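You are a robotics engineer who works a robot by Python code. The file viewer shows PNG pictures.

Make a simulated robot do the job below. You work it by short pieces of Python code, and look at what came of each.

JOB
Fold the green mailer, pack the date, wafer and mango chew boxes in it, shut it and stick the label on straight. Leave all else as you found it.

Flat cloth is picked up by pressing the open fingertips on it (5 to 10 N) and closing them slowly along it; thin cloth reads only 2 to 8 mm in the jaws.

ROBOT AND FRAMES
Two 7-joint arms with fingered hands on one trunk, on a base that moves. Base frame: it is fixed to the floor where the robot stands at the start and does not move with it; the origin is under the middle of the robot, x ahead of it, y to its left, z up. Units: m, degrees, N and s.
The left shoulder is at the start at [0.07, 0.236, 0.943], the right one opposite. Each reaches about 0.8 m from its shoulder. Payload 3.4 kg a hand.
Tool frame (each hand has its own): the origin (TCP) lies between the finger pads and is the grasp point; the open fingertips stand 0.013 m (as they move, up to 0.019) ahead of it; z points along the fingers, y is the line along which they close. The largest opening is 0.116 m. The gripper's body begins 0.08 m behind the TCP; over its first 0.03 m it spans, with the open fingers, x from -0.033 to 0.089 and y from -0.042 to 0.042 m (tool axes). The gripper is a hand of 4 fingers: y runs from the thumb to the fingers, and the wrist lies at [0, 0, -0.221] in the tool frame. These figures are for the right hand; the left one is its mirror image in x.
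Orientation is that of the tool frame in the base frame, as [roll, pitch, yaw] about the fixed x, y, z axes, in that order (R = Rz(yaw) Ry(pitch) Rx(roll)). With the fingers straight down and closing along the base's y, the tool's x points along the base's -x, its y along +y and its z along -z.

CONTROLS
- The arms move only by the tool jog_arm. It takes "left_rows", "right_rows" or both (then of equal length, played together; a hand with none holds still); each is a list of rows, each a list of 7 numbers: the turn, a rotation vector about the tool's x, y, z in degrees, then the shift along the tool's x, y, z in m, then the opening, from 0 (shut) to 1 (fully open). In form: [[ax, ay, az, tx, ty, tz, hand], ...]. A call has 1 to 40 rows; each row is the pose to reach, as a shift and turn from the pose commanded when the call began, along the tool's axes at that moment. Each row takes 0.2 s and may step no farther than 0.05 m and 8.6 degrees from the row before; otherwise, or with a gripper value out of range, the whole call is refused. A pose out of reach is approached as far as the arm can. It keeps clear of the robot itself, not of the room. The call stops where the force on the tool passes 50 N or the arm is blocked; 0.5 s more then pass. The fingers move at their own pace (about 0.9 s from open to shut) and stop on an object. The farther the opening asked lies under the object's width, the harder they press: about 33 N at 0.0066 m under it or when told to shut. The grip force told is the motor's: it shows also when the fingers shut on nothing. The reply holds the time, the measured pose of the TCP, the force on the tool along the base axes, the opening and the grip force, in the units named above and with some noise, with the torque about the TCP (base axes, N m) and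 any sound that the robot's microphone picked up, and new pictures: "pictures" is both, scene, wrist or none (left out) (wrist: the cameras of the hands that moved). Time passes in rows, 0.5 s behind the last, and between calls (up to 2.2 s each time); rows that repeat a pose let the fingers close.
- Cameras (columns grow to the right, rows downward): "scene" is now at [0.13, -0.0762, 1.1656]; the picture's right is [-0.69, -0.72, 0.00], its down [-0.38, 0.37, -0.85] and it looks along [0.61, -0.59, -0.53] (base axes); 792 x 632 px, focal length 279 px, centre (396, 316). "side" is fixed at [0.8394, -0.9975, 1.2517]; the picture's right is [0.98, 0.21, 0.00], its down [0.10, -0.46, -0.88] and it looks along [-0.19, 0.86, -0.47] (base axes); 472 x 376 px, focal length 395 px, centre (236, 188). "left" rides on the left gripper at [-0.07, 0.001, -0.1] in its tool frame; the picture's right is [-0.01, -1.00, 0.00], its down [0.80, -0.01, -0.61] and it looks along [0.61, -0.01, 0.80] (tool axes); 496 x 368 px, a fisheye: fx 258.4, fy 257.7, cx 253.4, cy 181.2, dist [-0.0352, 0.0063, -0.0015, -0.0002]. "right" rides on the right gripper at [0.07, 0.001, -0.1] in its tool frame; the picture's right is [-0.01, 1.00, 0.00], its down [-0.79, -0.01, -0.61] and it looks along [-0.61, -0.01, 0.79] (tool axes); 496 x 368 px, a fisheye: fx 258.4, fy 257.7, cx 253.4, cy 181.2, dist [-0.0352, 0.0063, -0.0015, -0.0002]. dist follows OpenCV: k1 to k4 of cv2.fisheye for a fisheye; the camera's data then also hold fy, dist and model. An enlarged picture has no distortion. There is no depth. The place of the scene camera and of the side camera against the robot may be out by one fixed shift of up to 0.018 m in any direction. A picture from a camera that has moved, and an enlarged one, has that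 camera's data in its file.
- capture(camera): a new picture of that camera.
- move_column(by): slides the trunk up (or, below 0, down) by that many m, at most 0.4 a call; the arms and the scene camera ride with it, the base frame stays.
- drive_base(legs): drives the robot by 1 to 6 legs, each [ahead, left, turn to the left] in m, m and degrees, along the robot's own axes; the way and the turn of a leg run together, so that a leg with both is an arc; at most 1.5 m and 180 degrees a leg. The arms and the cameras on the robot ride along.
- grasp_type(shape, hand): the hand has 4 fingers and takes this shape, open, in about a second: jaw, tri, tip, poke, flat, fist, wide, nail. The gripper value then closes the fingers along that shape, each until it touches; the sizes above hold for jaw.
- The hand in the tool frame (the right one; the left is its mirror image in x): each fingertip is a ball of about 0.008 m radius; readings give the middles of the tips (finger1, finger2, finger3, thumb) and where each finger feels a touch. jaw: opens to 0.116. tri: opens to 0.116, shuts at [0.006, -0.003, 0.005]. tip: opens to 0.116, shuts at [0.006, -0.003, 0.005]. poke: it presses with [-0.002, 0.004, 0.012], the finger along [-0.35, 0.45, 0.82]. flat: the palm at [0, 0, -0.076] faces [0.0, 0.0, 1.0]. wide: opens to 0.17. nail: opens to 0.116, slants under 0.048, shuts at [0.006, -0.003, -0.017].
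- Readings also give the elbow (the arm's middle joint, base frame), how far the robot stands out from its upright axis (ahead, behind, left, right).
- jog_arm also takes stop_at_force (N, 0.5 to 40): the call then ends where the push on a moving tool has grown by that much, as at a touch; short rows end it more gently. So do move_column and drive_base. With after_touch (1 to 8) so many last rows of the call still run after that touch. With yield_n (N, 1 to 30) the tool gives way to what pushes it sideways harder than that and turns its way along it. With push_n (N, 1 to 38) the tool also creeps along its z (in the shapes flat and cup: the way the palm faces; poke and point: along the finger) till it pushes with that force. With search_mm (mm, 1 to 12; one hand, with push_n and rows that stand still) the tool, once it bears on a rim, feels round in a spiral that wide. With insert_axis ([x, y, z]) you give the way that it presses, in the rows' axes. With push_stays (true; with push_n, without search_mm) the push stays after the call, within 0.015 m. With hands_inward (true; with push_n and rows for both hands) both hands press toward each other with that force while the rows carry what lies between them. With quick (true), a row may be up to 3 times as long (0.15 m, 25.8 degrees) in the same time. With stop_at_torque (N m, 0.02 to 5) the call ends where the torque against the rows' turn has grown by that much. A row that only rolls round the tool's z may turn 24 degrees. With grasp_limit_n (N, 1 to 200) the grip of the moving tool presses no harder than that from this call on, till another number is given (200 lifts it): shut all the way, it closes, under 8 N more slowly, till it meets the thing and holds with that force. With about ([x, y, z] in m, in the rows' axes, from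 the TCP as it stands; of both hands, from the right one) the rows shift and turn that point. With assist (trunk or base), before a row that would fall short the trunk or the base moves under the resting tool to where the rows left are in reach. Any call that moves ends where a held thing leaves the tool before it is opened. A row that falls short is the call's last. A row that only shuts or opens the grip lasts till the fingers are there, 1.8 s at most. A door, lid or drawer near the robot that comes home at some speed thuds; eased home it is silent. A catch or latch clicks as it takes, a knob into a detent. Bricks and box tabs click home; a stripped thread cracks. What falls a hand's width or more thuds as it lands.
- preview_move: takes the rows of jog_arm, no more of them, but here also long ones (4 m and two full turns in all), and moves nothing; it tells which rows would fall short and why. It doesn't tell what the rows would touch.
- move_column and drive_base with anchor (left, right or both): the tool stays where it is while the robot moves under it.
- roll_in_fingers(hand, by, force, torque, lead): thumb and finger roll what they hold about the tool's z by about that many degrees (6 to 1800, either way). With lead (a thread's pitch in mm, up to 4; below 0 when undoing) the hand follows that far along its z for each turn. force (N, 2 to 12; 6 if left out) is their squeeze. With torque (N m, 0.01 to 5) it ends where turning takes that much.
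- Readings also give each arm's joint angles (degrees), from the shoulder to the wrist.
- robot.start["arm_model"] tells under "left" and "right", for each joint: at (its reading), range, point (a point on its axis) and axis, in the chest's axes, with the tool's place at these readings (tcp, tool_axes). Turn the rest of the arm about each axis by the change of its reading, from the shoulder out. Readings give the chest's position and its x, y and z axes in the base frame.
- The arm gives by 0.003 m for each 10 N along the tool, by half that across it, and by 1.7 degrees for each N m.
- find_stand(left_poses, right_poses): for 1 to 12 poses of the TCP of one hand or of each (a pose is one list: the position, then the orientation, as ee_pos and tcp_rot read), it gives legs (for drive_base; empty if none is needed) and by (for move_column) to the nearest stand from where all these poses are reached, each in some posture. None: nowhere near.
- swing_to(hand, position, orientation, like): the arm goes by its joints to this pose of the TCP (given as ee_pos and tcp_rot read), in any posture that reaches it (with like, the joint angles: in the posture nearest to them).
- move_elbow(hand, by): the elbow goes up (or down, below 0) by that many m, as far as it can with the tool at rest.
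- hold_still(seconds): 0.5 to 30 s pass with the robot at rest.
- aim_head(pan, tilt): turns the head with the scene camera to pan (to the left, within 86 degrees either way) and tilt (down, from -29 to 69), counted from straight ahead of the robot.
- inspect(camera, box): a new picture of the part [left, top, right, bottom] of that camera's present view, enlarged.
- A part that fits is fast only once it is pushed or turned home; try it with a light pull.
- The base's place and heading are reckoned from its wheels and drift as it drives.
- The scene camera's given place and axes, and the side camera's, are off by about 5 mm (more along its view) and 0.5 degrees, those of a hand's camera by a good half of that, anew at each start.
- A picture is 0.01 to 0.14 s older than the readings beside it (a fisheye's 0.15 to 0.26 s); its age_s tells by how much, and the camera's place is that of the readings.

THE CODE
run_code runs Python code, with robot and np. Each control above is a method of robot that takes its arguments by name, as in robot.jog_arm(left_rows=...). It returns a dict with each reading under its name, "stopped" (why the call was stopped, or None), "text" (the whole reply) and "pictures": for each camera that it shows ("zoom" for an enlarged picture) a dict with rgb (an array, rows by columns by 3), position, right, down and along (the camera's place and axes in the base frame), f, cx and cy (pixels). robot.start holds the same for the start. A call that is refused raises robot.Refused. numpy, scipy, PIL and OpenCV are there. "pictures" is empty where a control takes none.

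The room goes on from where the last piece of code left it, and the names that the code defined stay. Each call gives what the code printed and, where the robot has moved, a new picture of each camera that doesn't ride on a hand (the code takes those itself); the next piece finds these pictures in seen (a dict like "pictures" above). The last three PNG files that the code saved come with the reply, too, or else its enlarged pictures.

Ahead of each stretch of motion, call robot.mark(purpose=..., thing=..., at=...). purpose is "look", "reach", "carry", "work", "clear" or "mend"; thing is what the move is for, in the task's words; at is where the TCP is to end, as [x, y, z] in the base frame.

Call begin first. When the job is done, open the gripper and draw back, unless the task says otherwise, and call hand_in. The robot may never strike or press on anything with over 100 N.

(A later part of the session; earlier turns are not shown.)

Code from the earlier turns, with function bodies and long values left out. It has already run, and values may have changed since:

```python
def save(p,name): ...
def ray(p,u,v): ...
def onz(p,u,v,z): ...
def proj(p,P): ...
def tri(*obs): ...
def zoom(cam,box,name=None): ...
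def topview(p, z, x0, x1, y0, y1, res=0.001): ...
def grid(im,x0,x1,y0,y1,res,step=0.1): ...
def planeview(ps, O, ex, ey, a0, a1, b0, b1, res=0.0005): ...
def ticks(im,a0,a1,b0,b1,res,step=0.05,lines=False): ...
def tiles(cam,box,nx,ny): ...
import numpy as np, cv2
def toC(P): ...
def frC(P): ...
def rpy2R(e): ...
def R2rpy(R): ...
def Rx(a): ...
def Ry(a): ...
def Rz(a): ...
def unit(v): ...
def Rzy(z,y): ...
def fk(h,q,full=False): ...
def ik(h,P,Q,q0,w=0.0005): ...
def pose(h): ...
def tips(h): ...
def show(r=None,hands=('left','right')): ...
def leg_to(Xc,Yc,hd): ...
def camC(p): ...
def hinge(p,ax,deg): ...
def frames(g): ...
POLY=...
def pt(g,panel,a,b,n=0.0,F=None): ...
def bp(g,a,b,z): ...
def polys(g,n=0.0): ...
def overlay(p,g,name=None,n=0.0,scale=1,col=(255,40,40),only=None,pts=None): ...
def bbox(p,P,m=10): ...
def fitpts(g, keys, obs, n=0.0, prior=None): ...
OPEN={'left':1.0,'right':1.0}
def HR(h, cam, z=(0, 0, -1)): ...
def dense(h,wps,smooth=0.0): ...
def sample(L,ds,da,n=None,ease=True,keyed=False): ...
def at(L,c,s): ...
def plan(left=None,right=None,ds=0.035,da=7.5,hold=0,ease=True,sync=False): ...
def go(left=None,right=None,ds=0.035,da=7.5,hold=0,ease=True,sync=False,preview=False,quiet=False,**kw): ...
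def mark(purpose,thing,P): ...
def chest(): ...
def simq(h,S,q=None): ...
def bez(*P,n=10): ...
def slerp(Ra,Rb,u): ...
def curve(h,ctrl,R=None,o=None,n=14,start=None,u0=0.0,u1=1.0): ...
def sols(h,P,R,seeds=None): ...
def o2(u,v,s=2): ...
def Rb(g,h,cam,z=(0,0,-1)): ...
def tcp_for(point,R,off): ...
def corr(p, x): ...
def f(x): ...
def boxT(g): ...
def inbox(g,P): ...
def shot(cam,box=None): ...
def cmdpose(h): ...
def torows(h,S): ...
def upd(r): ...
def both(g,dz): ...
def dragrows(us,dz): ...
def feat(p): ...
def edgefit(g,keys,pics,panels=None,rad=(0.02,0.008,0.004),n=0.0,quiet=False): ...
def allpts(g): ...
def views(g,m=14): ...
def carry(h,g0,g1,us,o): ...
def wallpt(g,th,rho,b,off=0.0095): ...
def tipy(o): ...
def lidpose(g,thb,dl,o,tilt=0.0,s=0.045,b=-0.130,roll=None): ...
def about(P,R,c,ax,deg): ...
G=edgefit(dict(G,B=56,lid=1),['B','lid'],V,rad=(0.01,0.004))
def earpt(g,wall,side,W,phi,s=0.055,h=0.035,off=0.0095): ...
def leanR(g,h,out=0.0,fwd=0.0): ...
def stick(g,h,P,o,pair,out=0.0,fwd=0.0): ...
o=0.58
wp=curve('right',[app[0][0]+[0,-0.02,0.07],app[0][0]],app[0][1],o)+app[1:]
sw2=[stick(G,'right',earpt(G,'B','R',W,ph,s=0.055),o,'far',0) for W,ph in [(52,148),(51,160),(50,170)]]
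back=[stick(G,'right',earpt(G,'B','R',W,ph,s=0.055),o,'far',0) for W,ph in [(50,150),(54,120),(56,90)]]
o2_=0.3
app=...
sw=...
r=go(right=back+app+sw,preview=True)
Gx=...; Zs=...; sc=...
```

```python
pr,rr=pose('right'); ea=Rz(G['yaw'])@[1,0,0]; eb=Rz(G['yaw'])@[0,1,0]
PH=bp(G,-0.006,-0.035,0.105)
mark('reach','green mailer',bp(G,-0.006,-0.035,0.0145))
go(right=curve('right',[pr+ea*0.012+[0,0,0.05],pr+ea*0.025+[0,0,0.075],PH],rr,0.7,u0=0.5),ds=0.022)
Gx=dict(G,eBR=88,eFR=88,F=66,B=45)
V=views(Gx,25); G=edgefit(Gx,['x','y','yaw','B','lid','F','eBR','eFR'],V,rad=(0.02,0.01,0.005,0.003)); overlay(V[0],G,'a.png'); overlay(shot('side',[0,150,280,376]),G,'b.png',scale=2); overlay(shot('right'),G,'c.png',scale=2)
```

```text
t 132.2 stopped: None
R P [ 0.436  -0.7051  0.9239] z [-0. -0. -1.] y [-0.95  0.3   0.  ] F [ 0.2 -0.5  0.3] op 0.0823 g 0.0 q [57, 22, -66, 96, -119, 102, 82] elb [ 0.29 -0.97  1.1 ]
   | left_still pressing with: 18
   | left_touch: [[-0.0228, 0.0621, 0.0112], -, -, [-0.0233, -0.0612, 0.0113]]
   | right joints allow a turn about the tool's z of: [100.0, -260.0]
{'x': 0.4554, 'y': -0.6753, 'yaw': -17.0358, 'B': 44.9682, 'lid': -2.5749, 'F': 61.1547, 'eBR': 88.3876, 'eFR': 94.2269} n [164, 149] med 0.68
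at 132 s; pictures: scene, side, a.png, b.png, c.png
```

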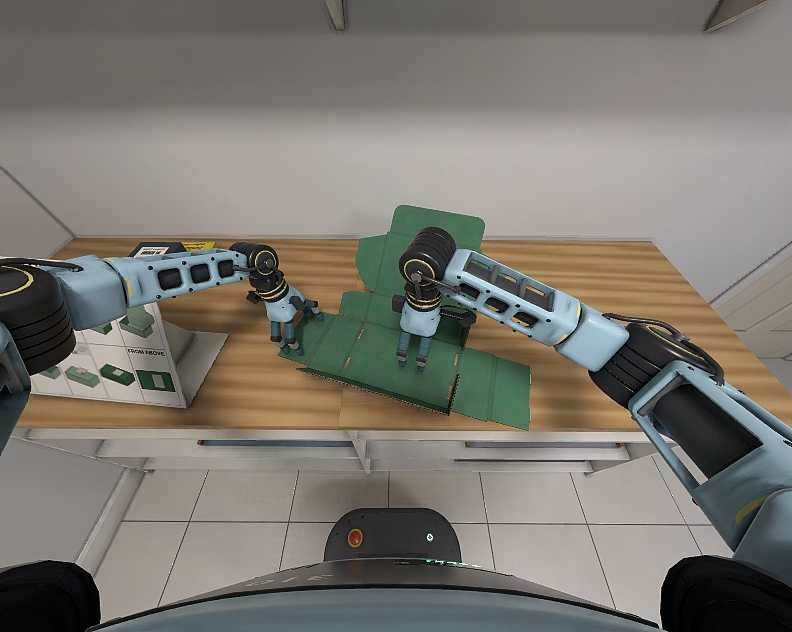

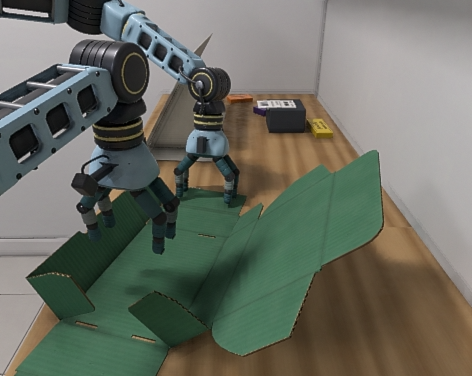

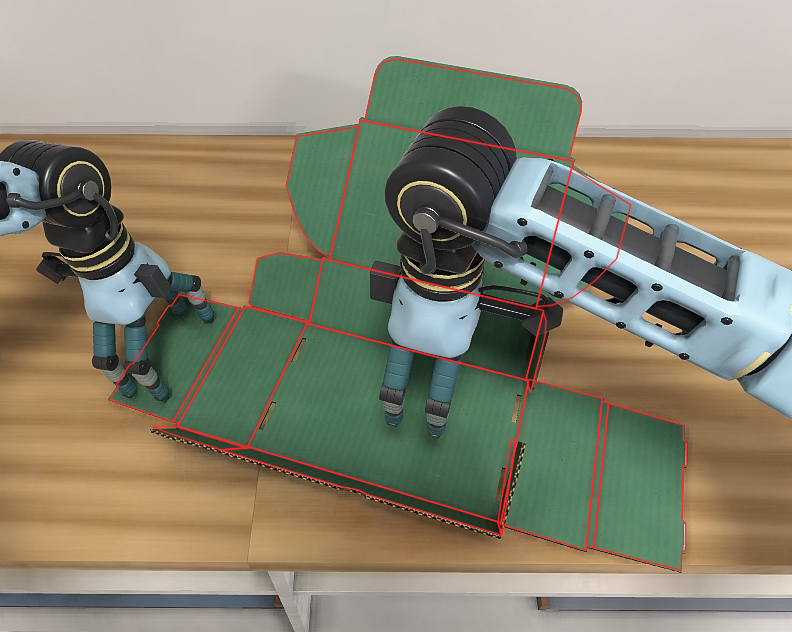

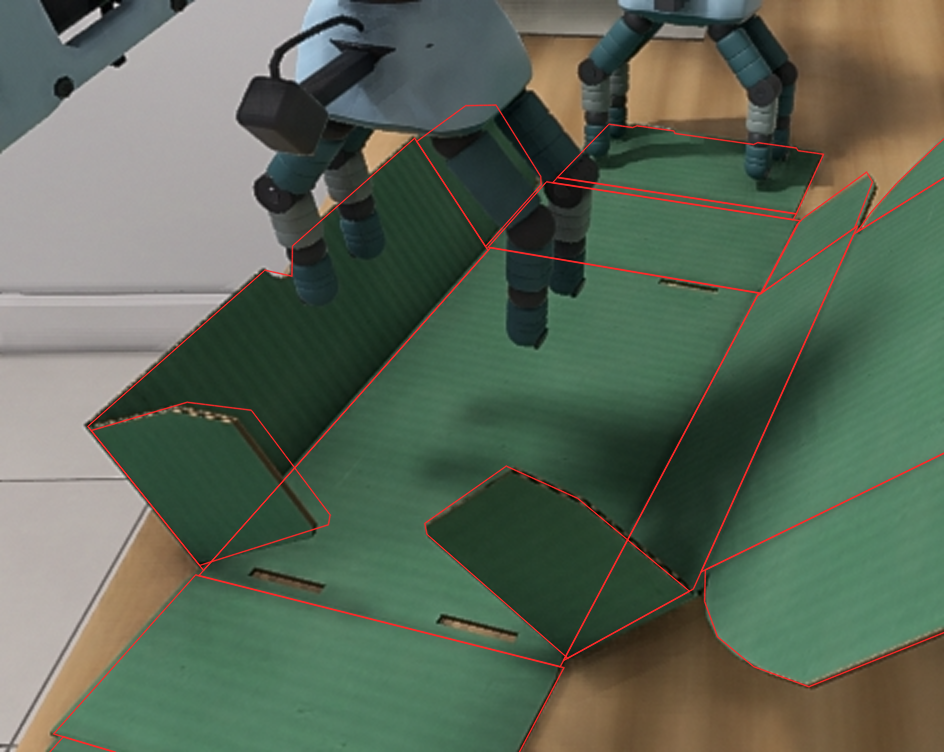

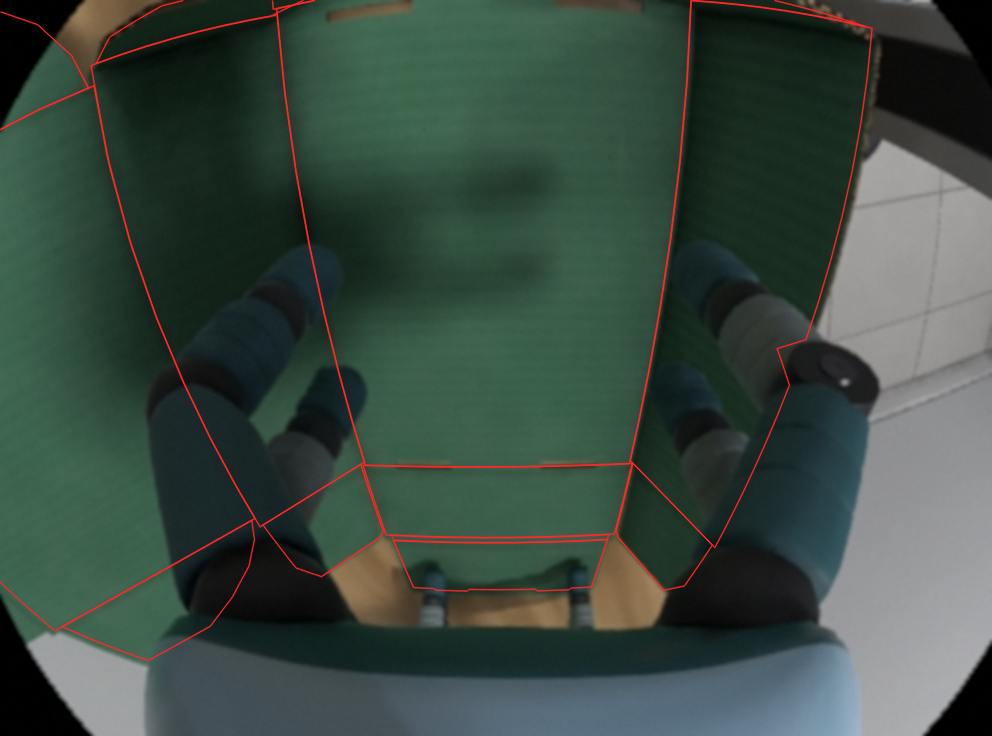

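```python
G.update(eFR=86)
RR=Rb(G,'right',-90); P1=bp(G,-0.004,-0.035,0.0145+0.005)
mark('reach','green mailer',P1)
go(right=[(bp(G,-0.002,-0.035,0.07),RR,0.95),(P1,RR,1.0)],ds=0.025,quiet=True)
go(right=[(P1,RR)],hold=4,push_n=7)
G4=dict(G,x=0.408,y=-0.685)
us=[0,0.06,0.22,0.45,0.68,0.87,0.97,1]
Rs=carry('right',G,G4,us,1.0); pl,rl=pose('left')
o=0.58
appL=[stick(G4,'left',bp(G4,0.12,0.26,0.06),o,'far',12),stick(G4,'left',bp(G4,0.151,0.225,0.042),o,'far',12),stick(G4,'left',bp(G4,0.149,0.188,0.038),o,'far',12)]
Ls=sample(dense('left',[(pl+[0,0,0.02],rl),(pl+[0,0,0.035],),appL[0]]),0.02,7,n=len(us),ease=False)
mark('carry','green mailer',Rs[-1][0])
upd(robot.jog_arm(left_rows=torows('left',Ls),right_rows=torows('right',Rs))); OPEN['left']=o; show()
V=views(G4,25); G=edgefit(G4,['x','y','yaw','B','F'],V,rad=(0.03,0.015,0.005,0.003)); overlay(V[0],G,'a.png'); print(inbox(G,tips('right')),inbox(G,tips('left')))
```

```text
t 135.2 stopped: None
R P [ 0.442  -0.7086  0.8342] z [-0. -0. -1.] y [-0.96  0.29 -0.  ] F [-1.  -0.3  6.9] op 0.1146 g 0.0 q [51, 21, -72, 87, -126, 90, 77] elb [ 0.27 -0.96  1.07]
   | left_mean force: [0.86, -0.02, 17.39]
   | left_still pressing with: 18
   | left_touch: [[-0.0229, 0.0621, 0.0108], -, -, [-0.0231, -0.0608, 0.0116]]
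   | right_mean force: [0.0, -0.15, 3.37]
   | right_touch: [[0.0187, 0.0676, 0.0116], [-0.0191, 0.0671, 0.0109], [-0.0191, -0.0663, 0.0104], [0.0184, -0.0659, 0.0105]]
   | right joints allow a turn about the tool's z of: [120.0, -260.0]
t 137.5 stopped: None
L P [ 0.5626 -0.4407  0.8807] z [-0.07 -0.19 -0.98] y [-0.95  0.3   0.01] F [-0.8  0.5 -0.3] op 0.0673 g 0.1 q [85, 29, -109, 56, -69, 69, 4] elb [ 0.3 -0.3  1.2]
R P [ 0.3968 -0.7167  0.8357] z [-0. -0. -1.] y [-0.96  0.29  0.  ] F [ 3.6 -0.2  8.3] op 0.1149 g 0.0 q [48, 27, -73, 100, -127, 92, 84] elb [ 0.25 -0.99  1.07]
   | right_touch: [[0.0168, 0.0716, 0.01], [-0.0203, 0.0704, 0.0108], [-0.0189, -0.0663, 0.0102], [0.0194, -0.0651, 0.0104]]
   | left joints allow a turn about the tool's z of: [170.0, -180.0]
   | right joints allow a turn about the tool's z of: [110.0, -270.0]
{'x': 0.4193, 'y': -0.6821, 'yaw': -16.6971, 'B': 45.744, 'F': 60.1896} n [163, 162] med 0.86
[[-0.0785 -0.0591  0.01  ]
 [-0.0788 -0.021   0.0095]
 [ 0.0541 -0.0213  0.0098]
 [ 0.0536 -0.0591  0.0096]] [[0.0268 0.2935 0.0518]
 [0.0266 0.2555 0.0594]
 [0.11   0.2546 0.0588]
 [0.11   0.2911 0.0505]]
at 138 s; pictures: scene, side, a.png
```

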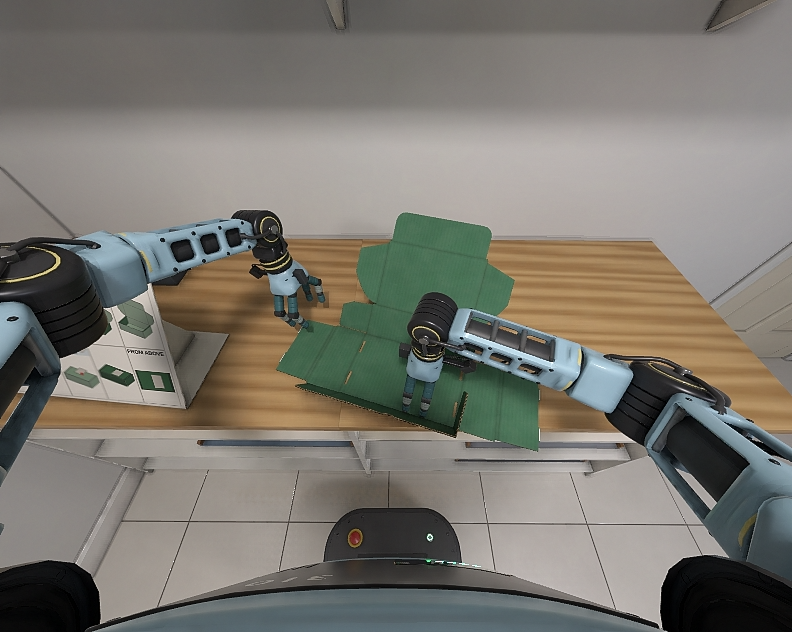

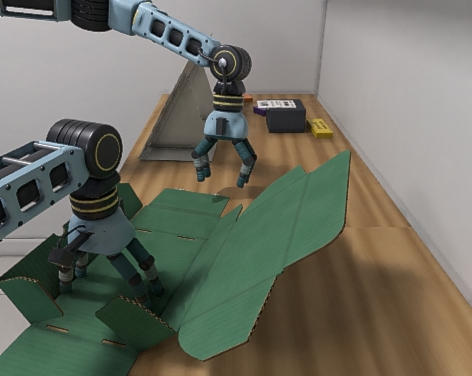

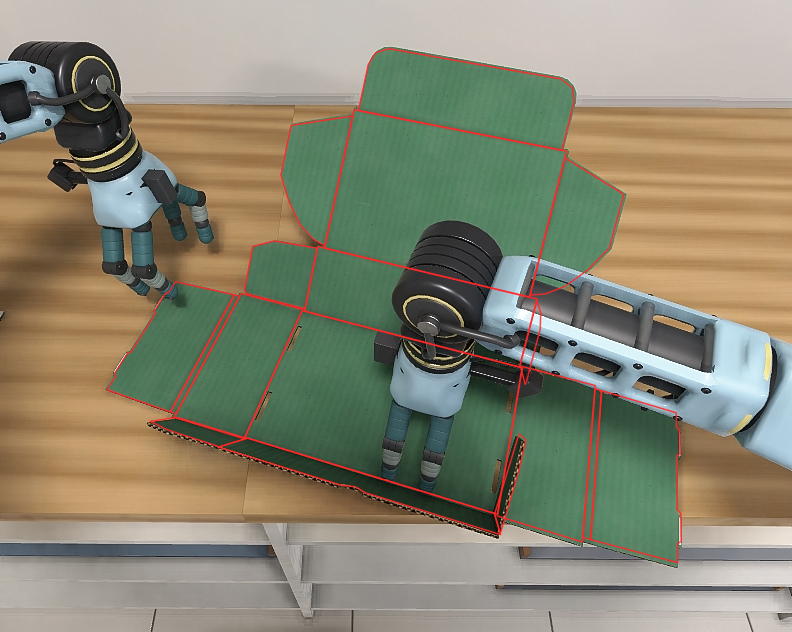

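```python
P,R=cmdpose('right'); mark('work','green mailer',P)
go(right=[(P,R)],hold=1,push_n=14,push_stays=True,quiet=True)
o=0.58
app=[stick(G,'left',bp(G,0.151,0.228,0.044),o,'far',12),stick(G,'left',bp(G,0.149,0.188,0.038),o,'far',12)]
sw=[stick(G,'left',earpt(G,'B','L',W,ph,s=s),o,'far',ou) for W,ph,s,ou in [(68,0,0.058,14),(80,12,0.058,16),(80,34,0.058,16),(74,58,0.057,14),(62,85,0.056,10),(55,110,0.055,6),(51,135,0.055,4),(49,152,0.055,3),(48.5,170,0.055,3)]]
back=[stick(G,'left',earpt(G,'B','L',W,ph,s=0.055),o,'far',3) for W,ph in [(48,150),(50,120),(52,90)]]
o2_=0.3
appF=[stick(G,'left',bp(G,-0.05,0.19,0.055),0.45,'near'),stick(G,'left',bp(G,-0.08,0.222,0.048),0.35,'near'),stick(G,'left',bp(G,-0.108,0.229,0.042),o2_,'near'),stick(G,'left',bp(G,-0.126,0.215,0.038),o2_,'near'),stick(G,'left',bp(G,-0.124,0.19,0.036),o2_,'near')]
swF=[stick(G,'left',earpt(G,'F','L',W,ph,s=s),o2_,'near',ou) for W,ph,s,ou in [(74,0,0.058,0),(82,12,0.058,0),(82,35,0.058,0),(76,60,0.057,0),(71,85,0.056,0),(67,110,0.055,1),(64,135,0.055,2),(62,155,0.055,3),(61,171,0.055,3)]]
r=go(left=app+sw+back+appF+swF,preview=True)
if 'every row' in r['text']:
    mark('reach','green mailer ear',app[-1][0]); go(left=app,ds=0.022,quiet=True)
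    mark('work','green mailer ear',sw[-1][0]); go(left=sw,ds=0.014,hold=1)
    Gx=dict(G,eBL=170,B=45); overlay(shot('left'),Gx,'a.png',scale=2,only=['eBL','B','base','F','eFL'])
```

```text
24 rows; every row is in reach
left fingertips at the last pose, as now bent (base frame): [[0.478, -0.448, 0.858], [0.477, -0.486, 0.86], [0.559, -0.49, 0.86], [0.561, -0.453, 0.858]]
t 144.5 stopped: None
L P [ 0.4912 -0.6083  0.8632] z [-0.02 -0.05 -1.  ] y [-0.96  0.28  0.  ] F [-0.8  0.8  0.5] op 0.0677 g 0.1 q [88, 14, -116, 74, -82, 63, 41] elb [ 0.33 -0.37  1.21]
   | left_touch: [-, -, [0.0227, -0.0455, 0.0139], -]
   | right_still pressing with: 14
   | right_touch: [[0.0181, 0.0694, 0.0111], [-0.019, 0.0711, 0.0105], [-0.0198, -0.0658, 0.0106], [0.018, -0.0661, 0.0114]]
   | left joints allow a turn about the tool's z of: [210.0, -130.0]
at 145 s; pictures: scene, side, a.png
```

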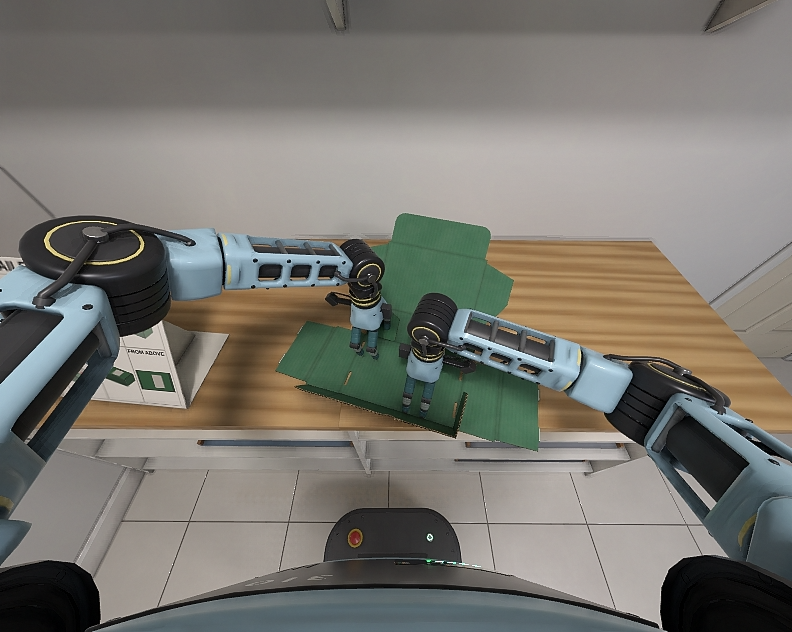

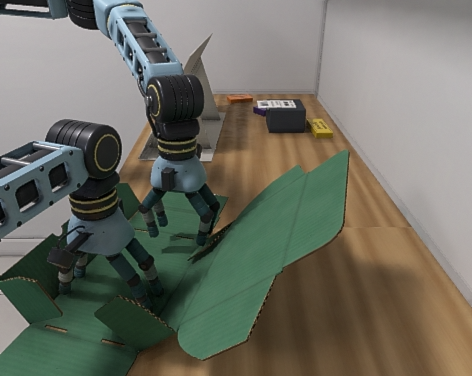

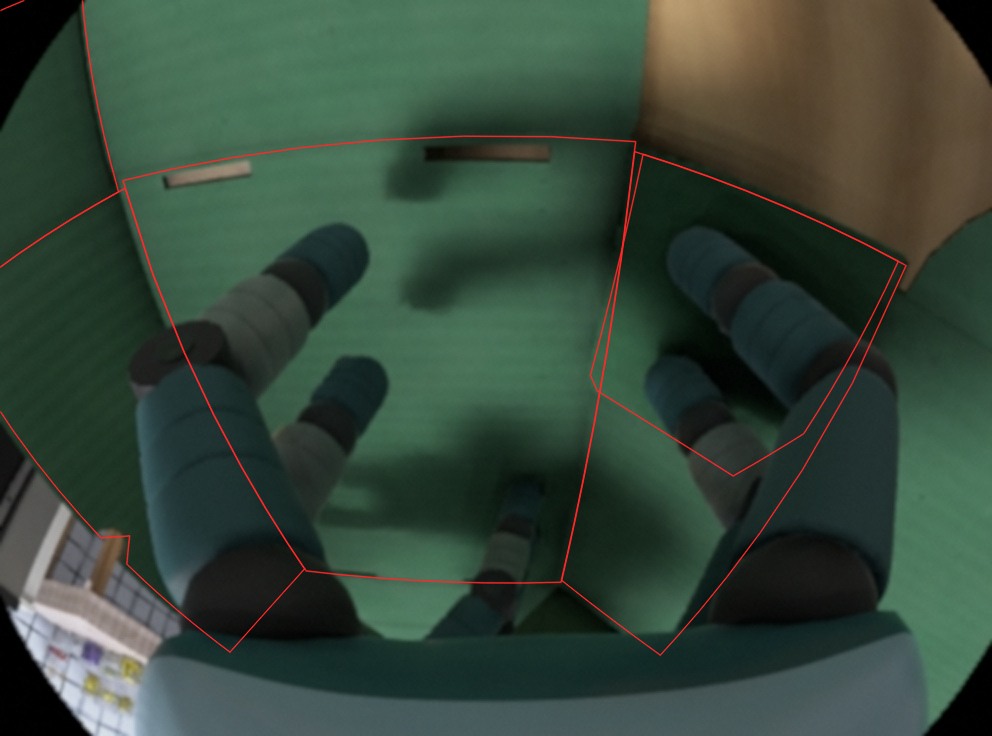

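```python
mark('reach','green mailer ear',appF[-1][0]); go(left=back+appF,ds=0.022,quiet=True)
mark('work','green mailer ear',swF[-1][0]); go(left=swF,ds=0.014,hold=1)
Gx=dict(G,eBL=87,eFL=171,F=61,B=45); overlay(shot('left'),Gx,'a.png',scale=2,only=['eBL','B','base','F','eFL'])
pl,rl=pose('left'); ea=Rz(G['yaw'])@[1,0,0]; eb=Rz(G['yaw'])@[0,1,0]
PH=bp(G,0.0,0.085,0.112)
mark('reach','green mailer',bp(G,0,0.06,0.0145))
go(left=curve('left',[pl+ea*0.012+[0,0,0.05],pl+ea*0.025+[0,0,0.08],PH],Rb(G,'left',90),0.7,u0=0.5),ds=0.022)
Gx=dict(G,eBL=87,eFL=87)
V=views(Gx,25); G=edgefit(Gx,['x','y','yaw','B','lid','F'],V,rad=(0.01,0.005,0.003)); overlay(V[0],G,'b.png'); overlay(shot('left'),G,'c.png',scale=2)
```

```text
t 152.1 stopped: None
L P [ 0.3912 -0.5777  0.8663] z [-0.02 -0.05 -1.  ] y [-0.96  0.29  0.  ] F [0.7 0.7 0.8] op 0.035 g 0.0 q [93, 28, -118, 106, -93, 60, 60] elb [ 0.31 -0.31  1.23]
   | left_touch: [-, [0.023, 0.033, 0.008], -, -]
   | right_still pressing with: 14
   | right_touch: [[0.0188, 0.0664, 0.0111], [-0.0186, 0.0704, 0.0107], [-0.0193, -0.066, 0.0112], [0.0196, -0.0668, 0.0116]]
   | left joints allow a turn about the tool's z of: [230.0, -110.0]
t 153.9 stopped: None
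L P [ 0.443  -0.6013  0.9317] z [ 0.  0. -1.] y [-0.96  0.28 -0.  ] F [-1.2  0.1 -0.1] op 0.0812 g 0.0 q [99, 21, -113, 94, -83, 70, 54] elb [ 0.32 -0.34  1.26]
   | right_still pressing with: 14
   | right_touch: [[0.0185, 0.0658, 0.0105], [-0.0189, 0.0705, 0.0102], [-0.0192, -0.0655, 0.011], [0.0196, -0.0659, 0.0113]]
   | left joints allow a turn about the tool's z of: [170.0, -120.0]
{'x': 0.4167, 'y': -0.6817, 'yaw': -16.6901, 'B': 46.6343, 'lid': -4.1533, 'F': 59.5229} n [130, 155] med 0.78
at 154 s; pictures: scene, side, a.png, b.png, c.png
```

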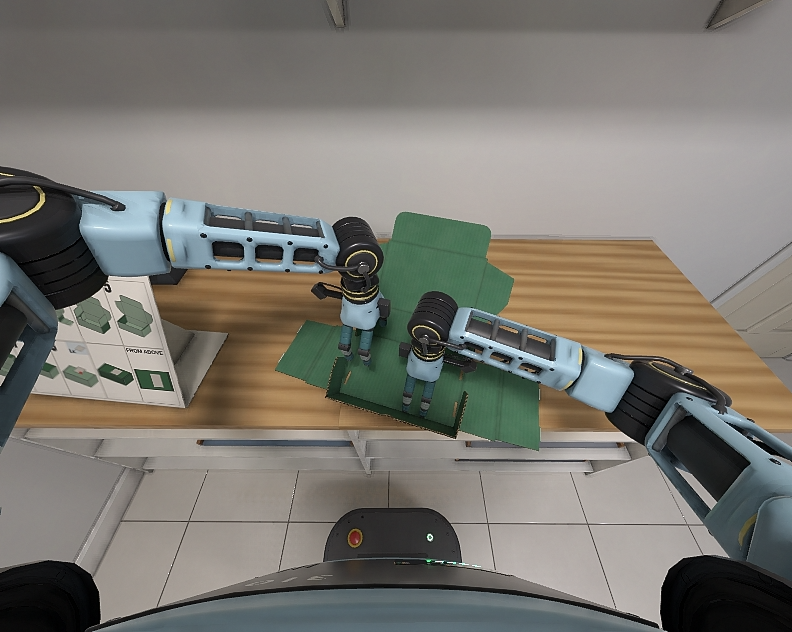

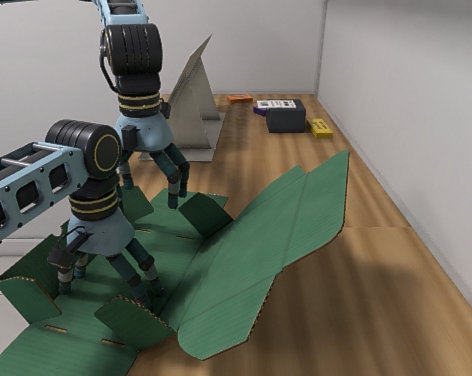

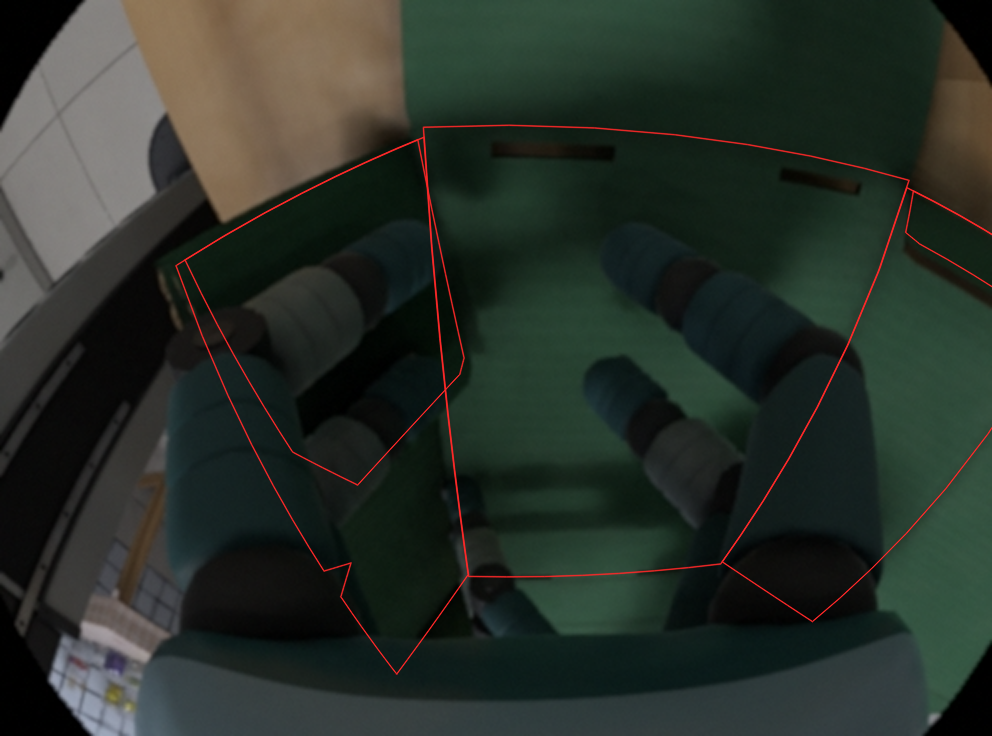

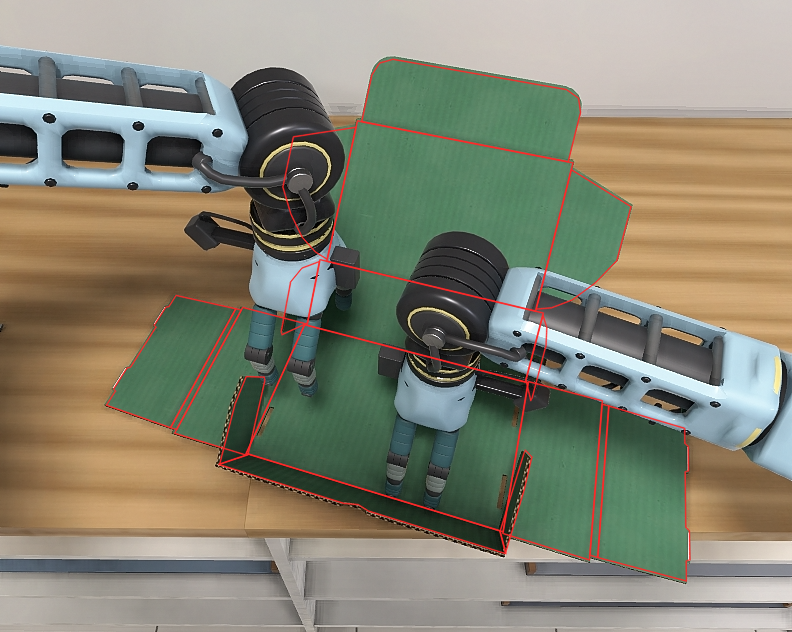

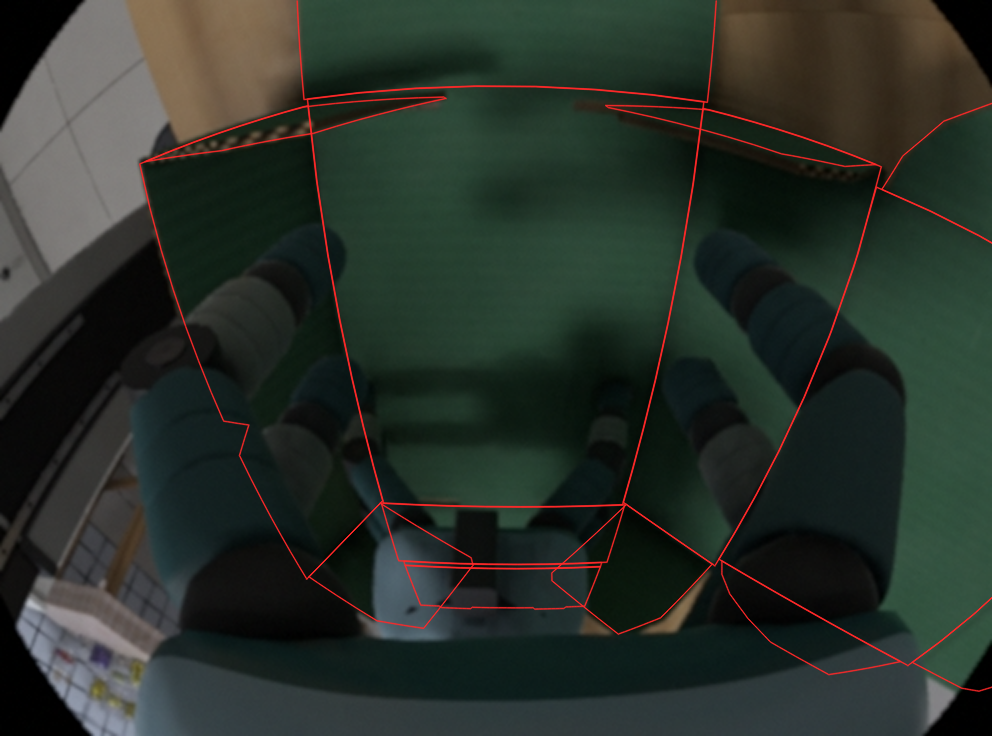

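```python
G.update(eBL=90,eFL=90)
RL=Rb(G,'left',90); P1=bp(G,0.0,0.076,0.0145+0.005)
def sideR(g,h,tilt,cam=0,fwd=0.0):
    sg=1 if h=='left' else -1
    return Rz(g['yaw'])@Ry(-fwd)@Rx(-sg*tilt)@HR(h,cam)
def sidept(g,side,psi,c2,c3,a,r=0.064,off=0.0095):
    sg=1 if side=='L' else -1
    return pt(dict(g,**{'o'+side:psi,'s'+side:c2,'i'+side:c3}),'i'+side,a,sg*(0.2158+r),-off)
def pairpose(g,h,P,R,o,which):
    # P: middle between the two tips of the outer or inner pair
    sg=1 if h=='left' else -1; s=np.sign(R[:,1]@(Rz(g['yaw'])@[0,sg,0]))*(1 if which=='outer' else -1)
    return tcp_for(P,R,[0,s*tipy(o),0.005]),R,o
RH=sideR(G,'right',35); oh=0.4
hook=[pairpose(G,'right',bp(G,-0.077,b,z),RH,oh,'outer') for b,z in[(-0.316,0.03),(-0.316,-0.008),(-0.305,-0.015),(-0.287,-0.015),(-0.281,-0.005)]]
arc=[pairpose(G,'right',sidept(G,'R',ps,0,0,a),RH,oh,'outer') for ps,a in[(8,-0.076),(18,-0.07),(30,-0.055),(45,-0.035),(60,-0.02),(75,-0.015),(88,-0.015),(100,-0.015)]]
pr,rr=pose('right')
out=[(pr+[0,0,0.05]+ea*0.006,rr,0.8)]+curve('right',[pr+[0,0,0.16],bp(G,-0.04,-0.2,0.2),hook[0][0]+[0,0,0.09],hook[0][0]],RH,oh,start=(pr+[0,0,0.05]+ea*0.006,rr,0.8),u0=0.15,u1=0.85)
S=plan(right=out,ds=0.03)['right']
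for p,r,oo in S: print(inbox(G,p).round(3),end=' ')
q=simq('right',S+hook+arc)
for i in (len(S)-1,len(S)+2,-4,-1): print(q[i][0].round(0),round(q[i][1],4),q[i][3].round(2))
go(right=out+hook+arc,preview=True)
```

```text
[[-0.008 -0.04   0.027]] [[-0.005 -0.04   0.057]] [[-0.006 -0.044  0.086]] [[-0.01  -0.056  0.113]] [[-0.014 -0.072  0.13 ]] [[-0.018 -0.089  0.142]] [[-0.023 -0.108  0.151]] [[-0.028 -0.127  0.158]] [[-0.034 -0.148  0.161]] [[-0.039 -0.169  0.161]] [[-0.045 -0.19   0.159]] [[-0.05  -0.21   0.155]] [[-0.056 -0.228  0.148]] [[-0.061 -0.245  0.139]] [[-0.065 -0.26   0.128]] [[-0.07  -0.272  0.114]] [[-0.073 -0.283  0.096]] [[-0.076 -0.291  0.067]] [[-0.077 -0.293  0.052]] [ 46. 106. -93. 131. -65.  29. -79.] 0.0 [ 0.03 -1.16  1.26]
[ 43.  98. -96. 125. -69.  23. -78.] 0.0 [ 0.05 -1.16  1.23]
[ 57.  93. -75. 135. -80.  47. -40.] 0.0 [ 0.08 -1.16  1.23]
[ 63.  71. -73. 132. -94.  55. -15.] 0.0 [ 0.17 -1.14  1.18]
29 rows; right hand would fall short: row 10, 11, 12, 13, 14, 15, 16, 17, 18, 19 (row 10: joint 4 at its end (1 is at the shoulder); short by 0.01 m and 3.0 degrees; another posture of the arm reaches the last pose; with assist the robot looks for a place from which the rows are in reach)
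right fingertips at the last pose, as now bent (base frame): [[0.565, -0.704, 0.95], [0.527, -0.702, 0.95], [0.532, -0.594, 1.026], [0.57, -0.596, 1.025]]
at 154 s; pictures: scene, side
```

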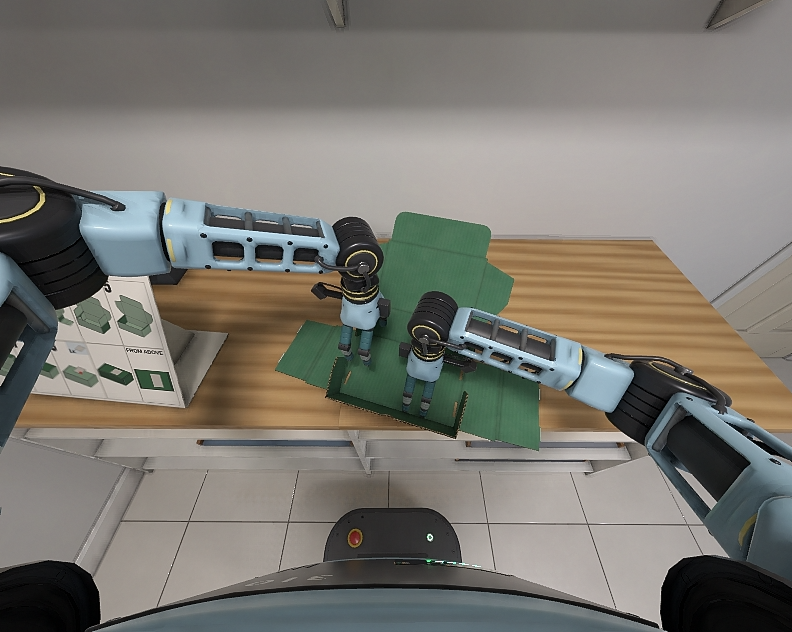

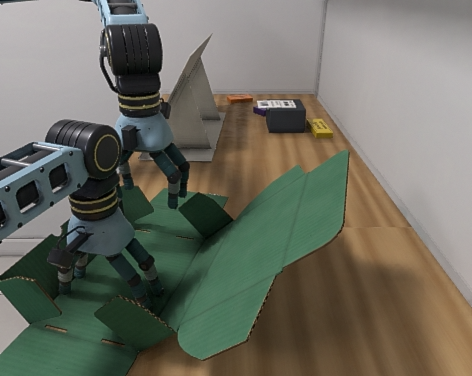

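```python
Rm=Rb(G,'right',-60)
out=[(pr+[0,0,0.05]+ea*0.006,rr,0.75),(bp(G,0.0,-0.05,0.108),slerp(rr,RH,0.1),0.5),(bp(G,0.0,-0.09,0.122),slerp(rr,RH,0.25),0.4),(bp(G,-0.005,-0.15,0.122),slerp(rr,RH,0.45),0.4),(bp(G,-0.025,-0.215,0.10),slerp(rr,RH,0.7),0.4),(bp(G,-0.06,-0.275,0.07),slerp(rr,RH,0.92),0.4),hook[0]]
r=go(right=out+hook+arc,preview=True)
```

```text
26 rows; every row is in reach
right fingertips at the last pose, as now bent (base frame): [[0.565, -0.704, 0.95], [0.527, -0.702, 0.95], [0.532, -0.594, 1.026], [0.57, -0.596, 1.025]]
at 154 s; pictures: scene, side
```

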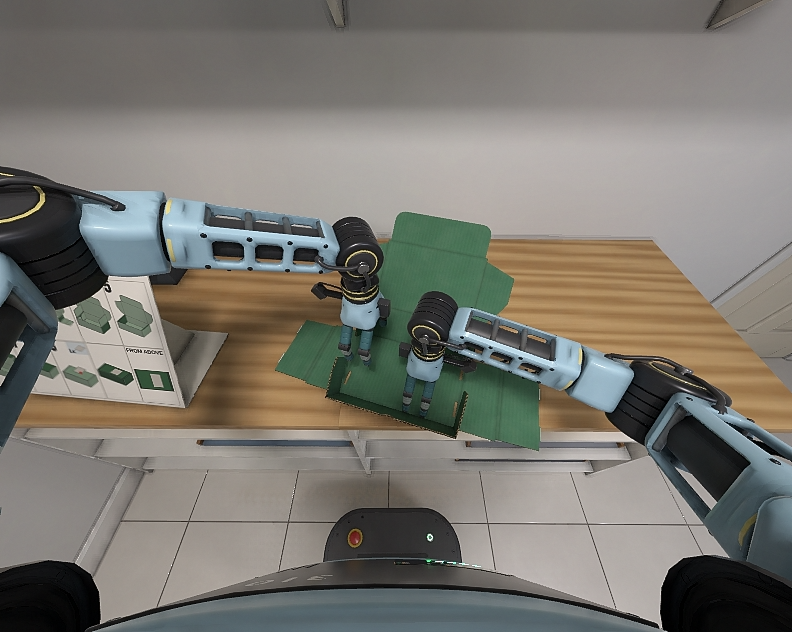

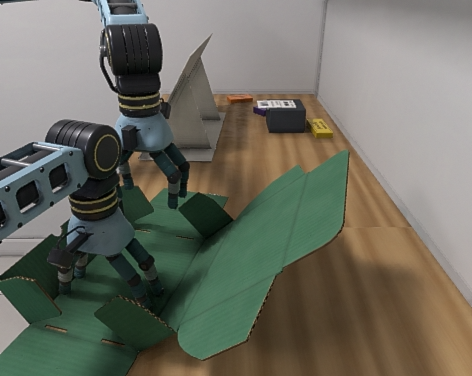

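```python
mark('reach','green mailer',P1)
go(left=[(bp(G,0,0.076,0.08),RL,0.8),(P1,RL,0.9)],ds=0.025,quiet=True)
go(left=[(P1,RL)],hold=4,push_n=20,push_stays=True)
mark('reach','green mailer side wall',hook[1][0])
go(right=out+hook[1:2],ds=0.028)
V=views(G,25); G=edgefit(G,['x','y','yaw','B','F'],V,rad=(0.01,0.005,0.003)); print(inbox(G,tips('right')),inbox(G,tips('left')))
overlay(shot('right'),G,'a.png',scale=2)
```

```text
t 156.9 stopped: None
L P [ 0.4394 -0.6091  0.8351] z [ 0. -0. -1.] y [-0.96  0.28 -0.  ] F [-0.2  0.4 19.6] op 0.1046 g 0.1 q [87, 15, -118, 85, -91, 61, 54] elb [ 0.32 -0.36  1.2 ]
   | left_mean force: [0.2, 1.22, 16.82]
   | left_still pressing with: 20
   | left_touch: [[-0.0187, 0.0651, 0.0107], [0.0183, 0.0643, 0.0113], [0.0196, -0.0596, 0.0105], [-0.0189, -0.0652, 0.0106]]
   | right_mean force: [3.19, 1.08, 13.65]
   | right_still pressing with: 14
   | right_touch: [[0.0186, 0.0692, 0.0104], [-0.018, 0.0701, 0.0101], [-0.019, -0.0656, 0.0111], [0.0196, -0.0662, 0.0118]]
   | left joints allow a turn about the tool's z of: [220.0, -120.0]
t 161.8 stopped: None
R P [ 0.2598 -0.9393  0.8353] z [ 0.16  0.55 -0.82] y [-0.23 -0.79 -0.57] F [ 0.3  0.4 -0.3] op 0.0468 g 0.1 q [32, 100, -85, 125, -62, 24, -84] elb [ 0.05 -1.16  1.25]
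   | left_still pressing with: 20
   | left_touch: [[-0.0198, 0.0623, 0.0099], [0.0193, 0.065, 0.0111], [0.0184, -0.0605, 0.011], [-0.0184, -0.0657, 0.0107]]
   | right joints allow a turn about the tool's z of: [360.0, -90.0]
{'x': 0.4167, 'y': -0.6813, 'yaw': -16.7775, 'B': 46.6179, 'F': 59.6567} n [171, 140] med 0.8
[[-0.0571 -0.3186 -0.0067]
 [-0.0957 -0.3173 -0.0083]
 [-0.0959 -0.2671  0.0286]
 [-0.0573 -0.2669  0.0293]] [[-0.0597  0.0951  0.0091]
 [-0.0602  0.0572  0.0088]
 [ 0.0617  0.0575  0.0089]
 [ 0.0612  0.0961  0.009 ]]
at 162 s; pictures: scene, side, a.png
```

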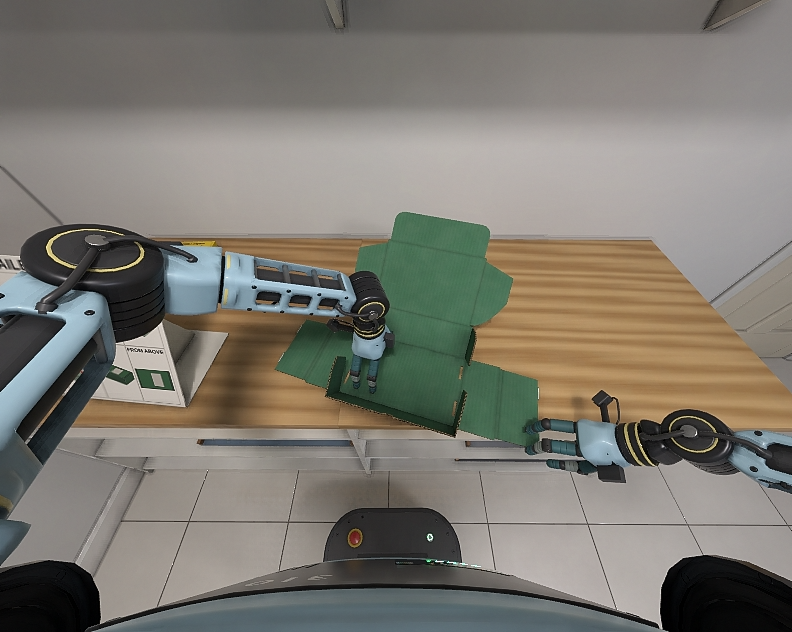

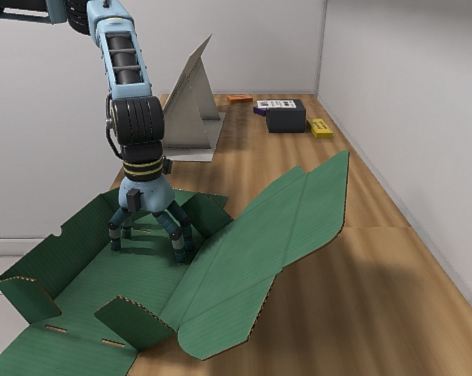

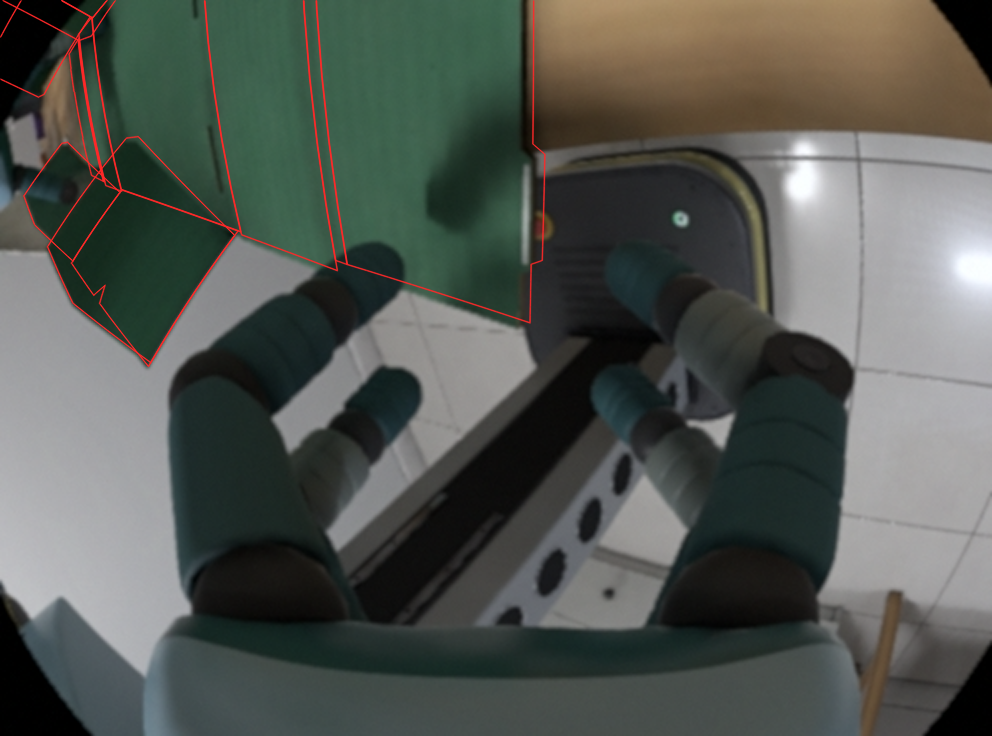

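```python
hook=[pairpose(G,'right',bp(G,-0.077,b,z),RH,oh,'outer') for b,z in[(-0.305,-0.015),(-0.286,-0.015),(-0.279,-0.005)]]
arc=[pairpose(G,'right',sidept(G,'R',ps,0,0,a,r=0.060),RH,oh,'outer') for ps,a in[(8,-0.076),(18,-0.07),(30,-0.055),(45,-0.035),(60,-0.02),(75,-0.015),(88,-0.015),(100,-0.015)]]
mark('work','green mailer side wall',arc[-1][0])
go(right=hook+arc,ds=0.018,hold=3); print(inbox(G,tips('right')))
Gx=dict(G,oR=100,eFR=98,eBR=98)
overlay(shot('right'),Gx,'a.png',scale=2); V=views(Gx,15); overlay(V[0],Gx,'b.png')
```

```text
t 166.0 stopped: None
R P [ 0.3776 -0.7627  0.9866] z [ 0.17  0.54 -0.82] y [-0.24 -0.79 -0.57] F [ 0.5 -1.4 -0.7] op 0.047 g 0.0 q [51, 68, -61, 132, -97, 60, -15] elb [ 0.17 -1.13  1.16]
   | left_mean force: [-2.07, 1.4, 19.57]
   | left_still pressing with: 20
   | left_touch: [[-0.0185, 0.0655, 0.0104], [0.0184, 0.0634, 0.0112], [0.0174, -0.0632, 0.0113], [-0.0184, -0.0635, 0.0106]]
   | right_mean force: [-0.37, -0.89, -0.31]
   | right_touch: [[0.0196, 0.0274, 0.0096], [-0.0191, 0.0261, 0.0104], -, -]
   | right joints allow a turn about the tool's z of: [180.0, -150.0]
[[ 0.0046 -0.1133  0.145 ]
 [-0.0334 -0.1138  0.1462]
 [-0.0334 -0.0619  0.181 ]
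 [ 0.0053 -0.062   0.1819]]
at 166 s; pictures: scene, side, a.png, b.png
```

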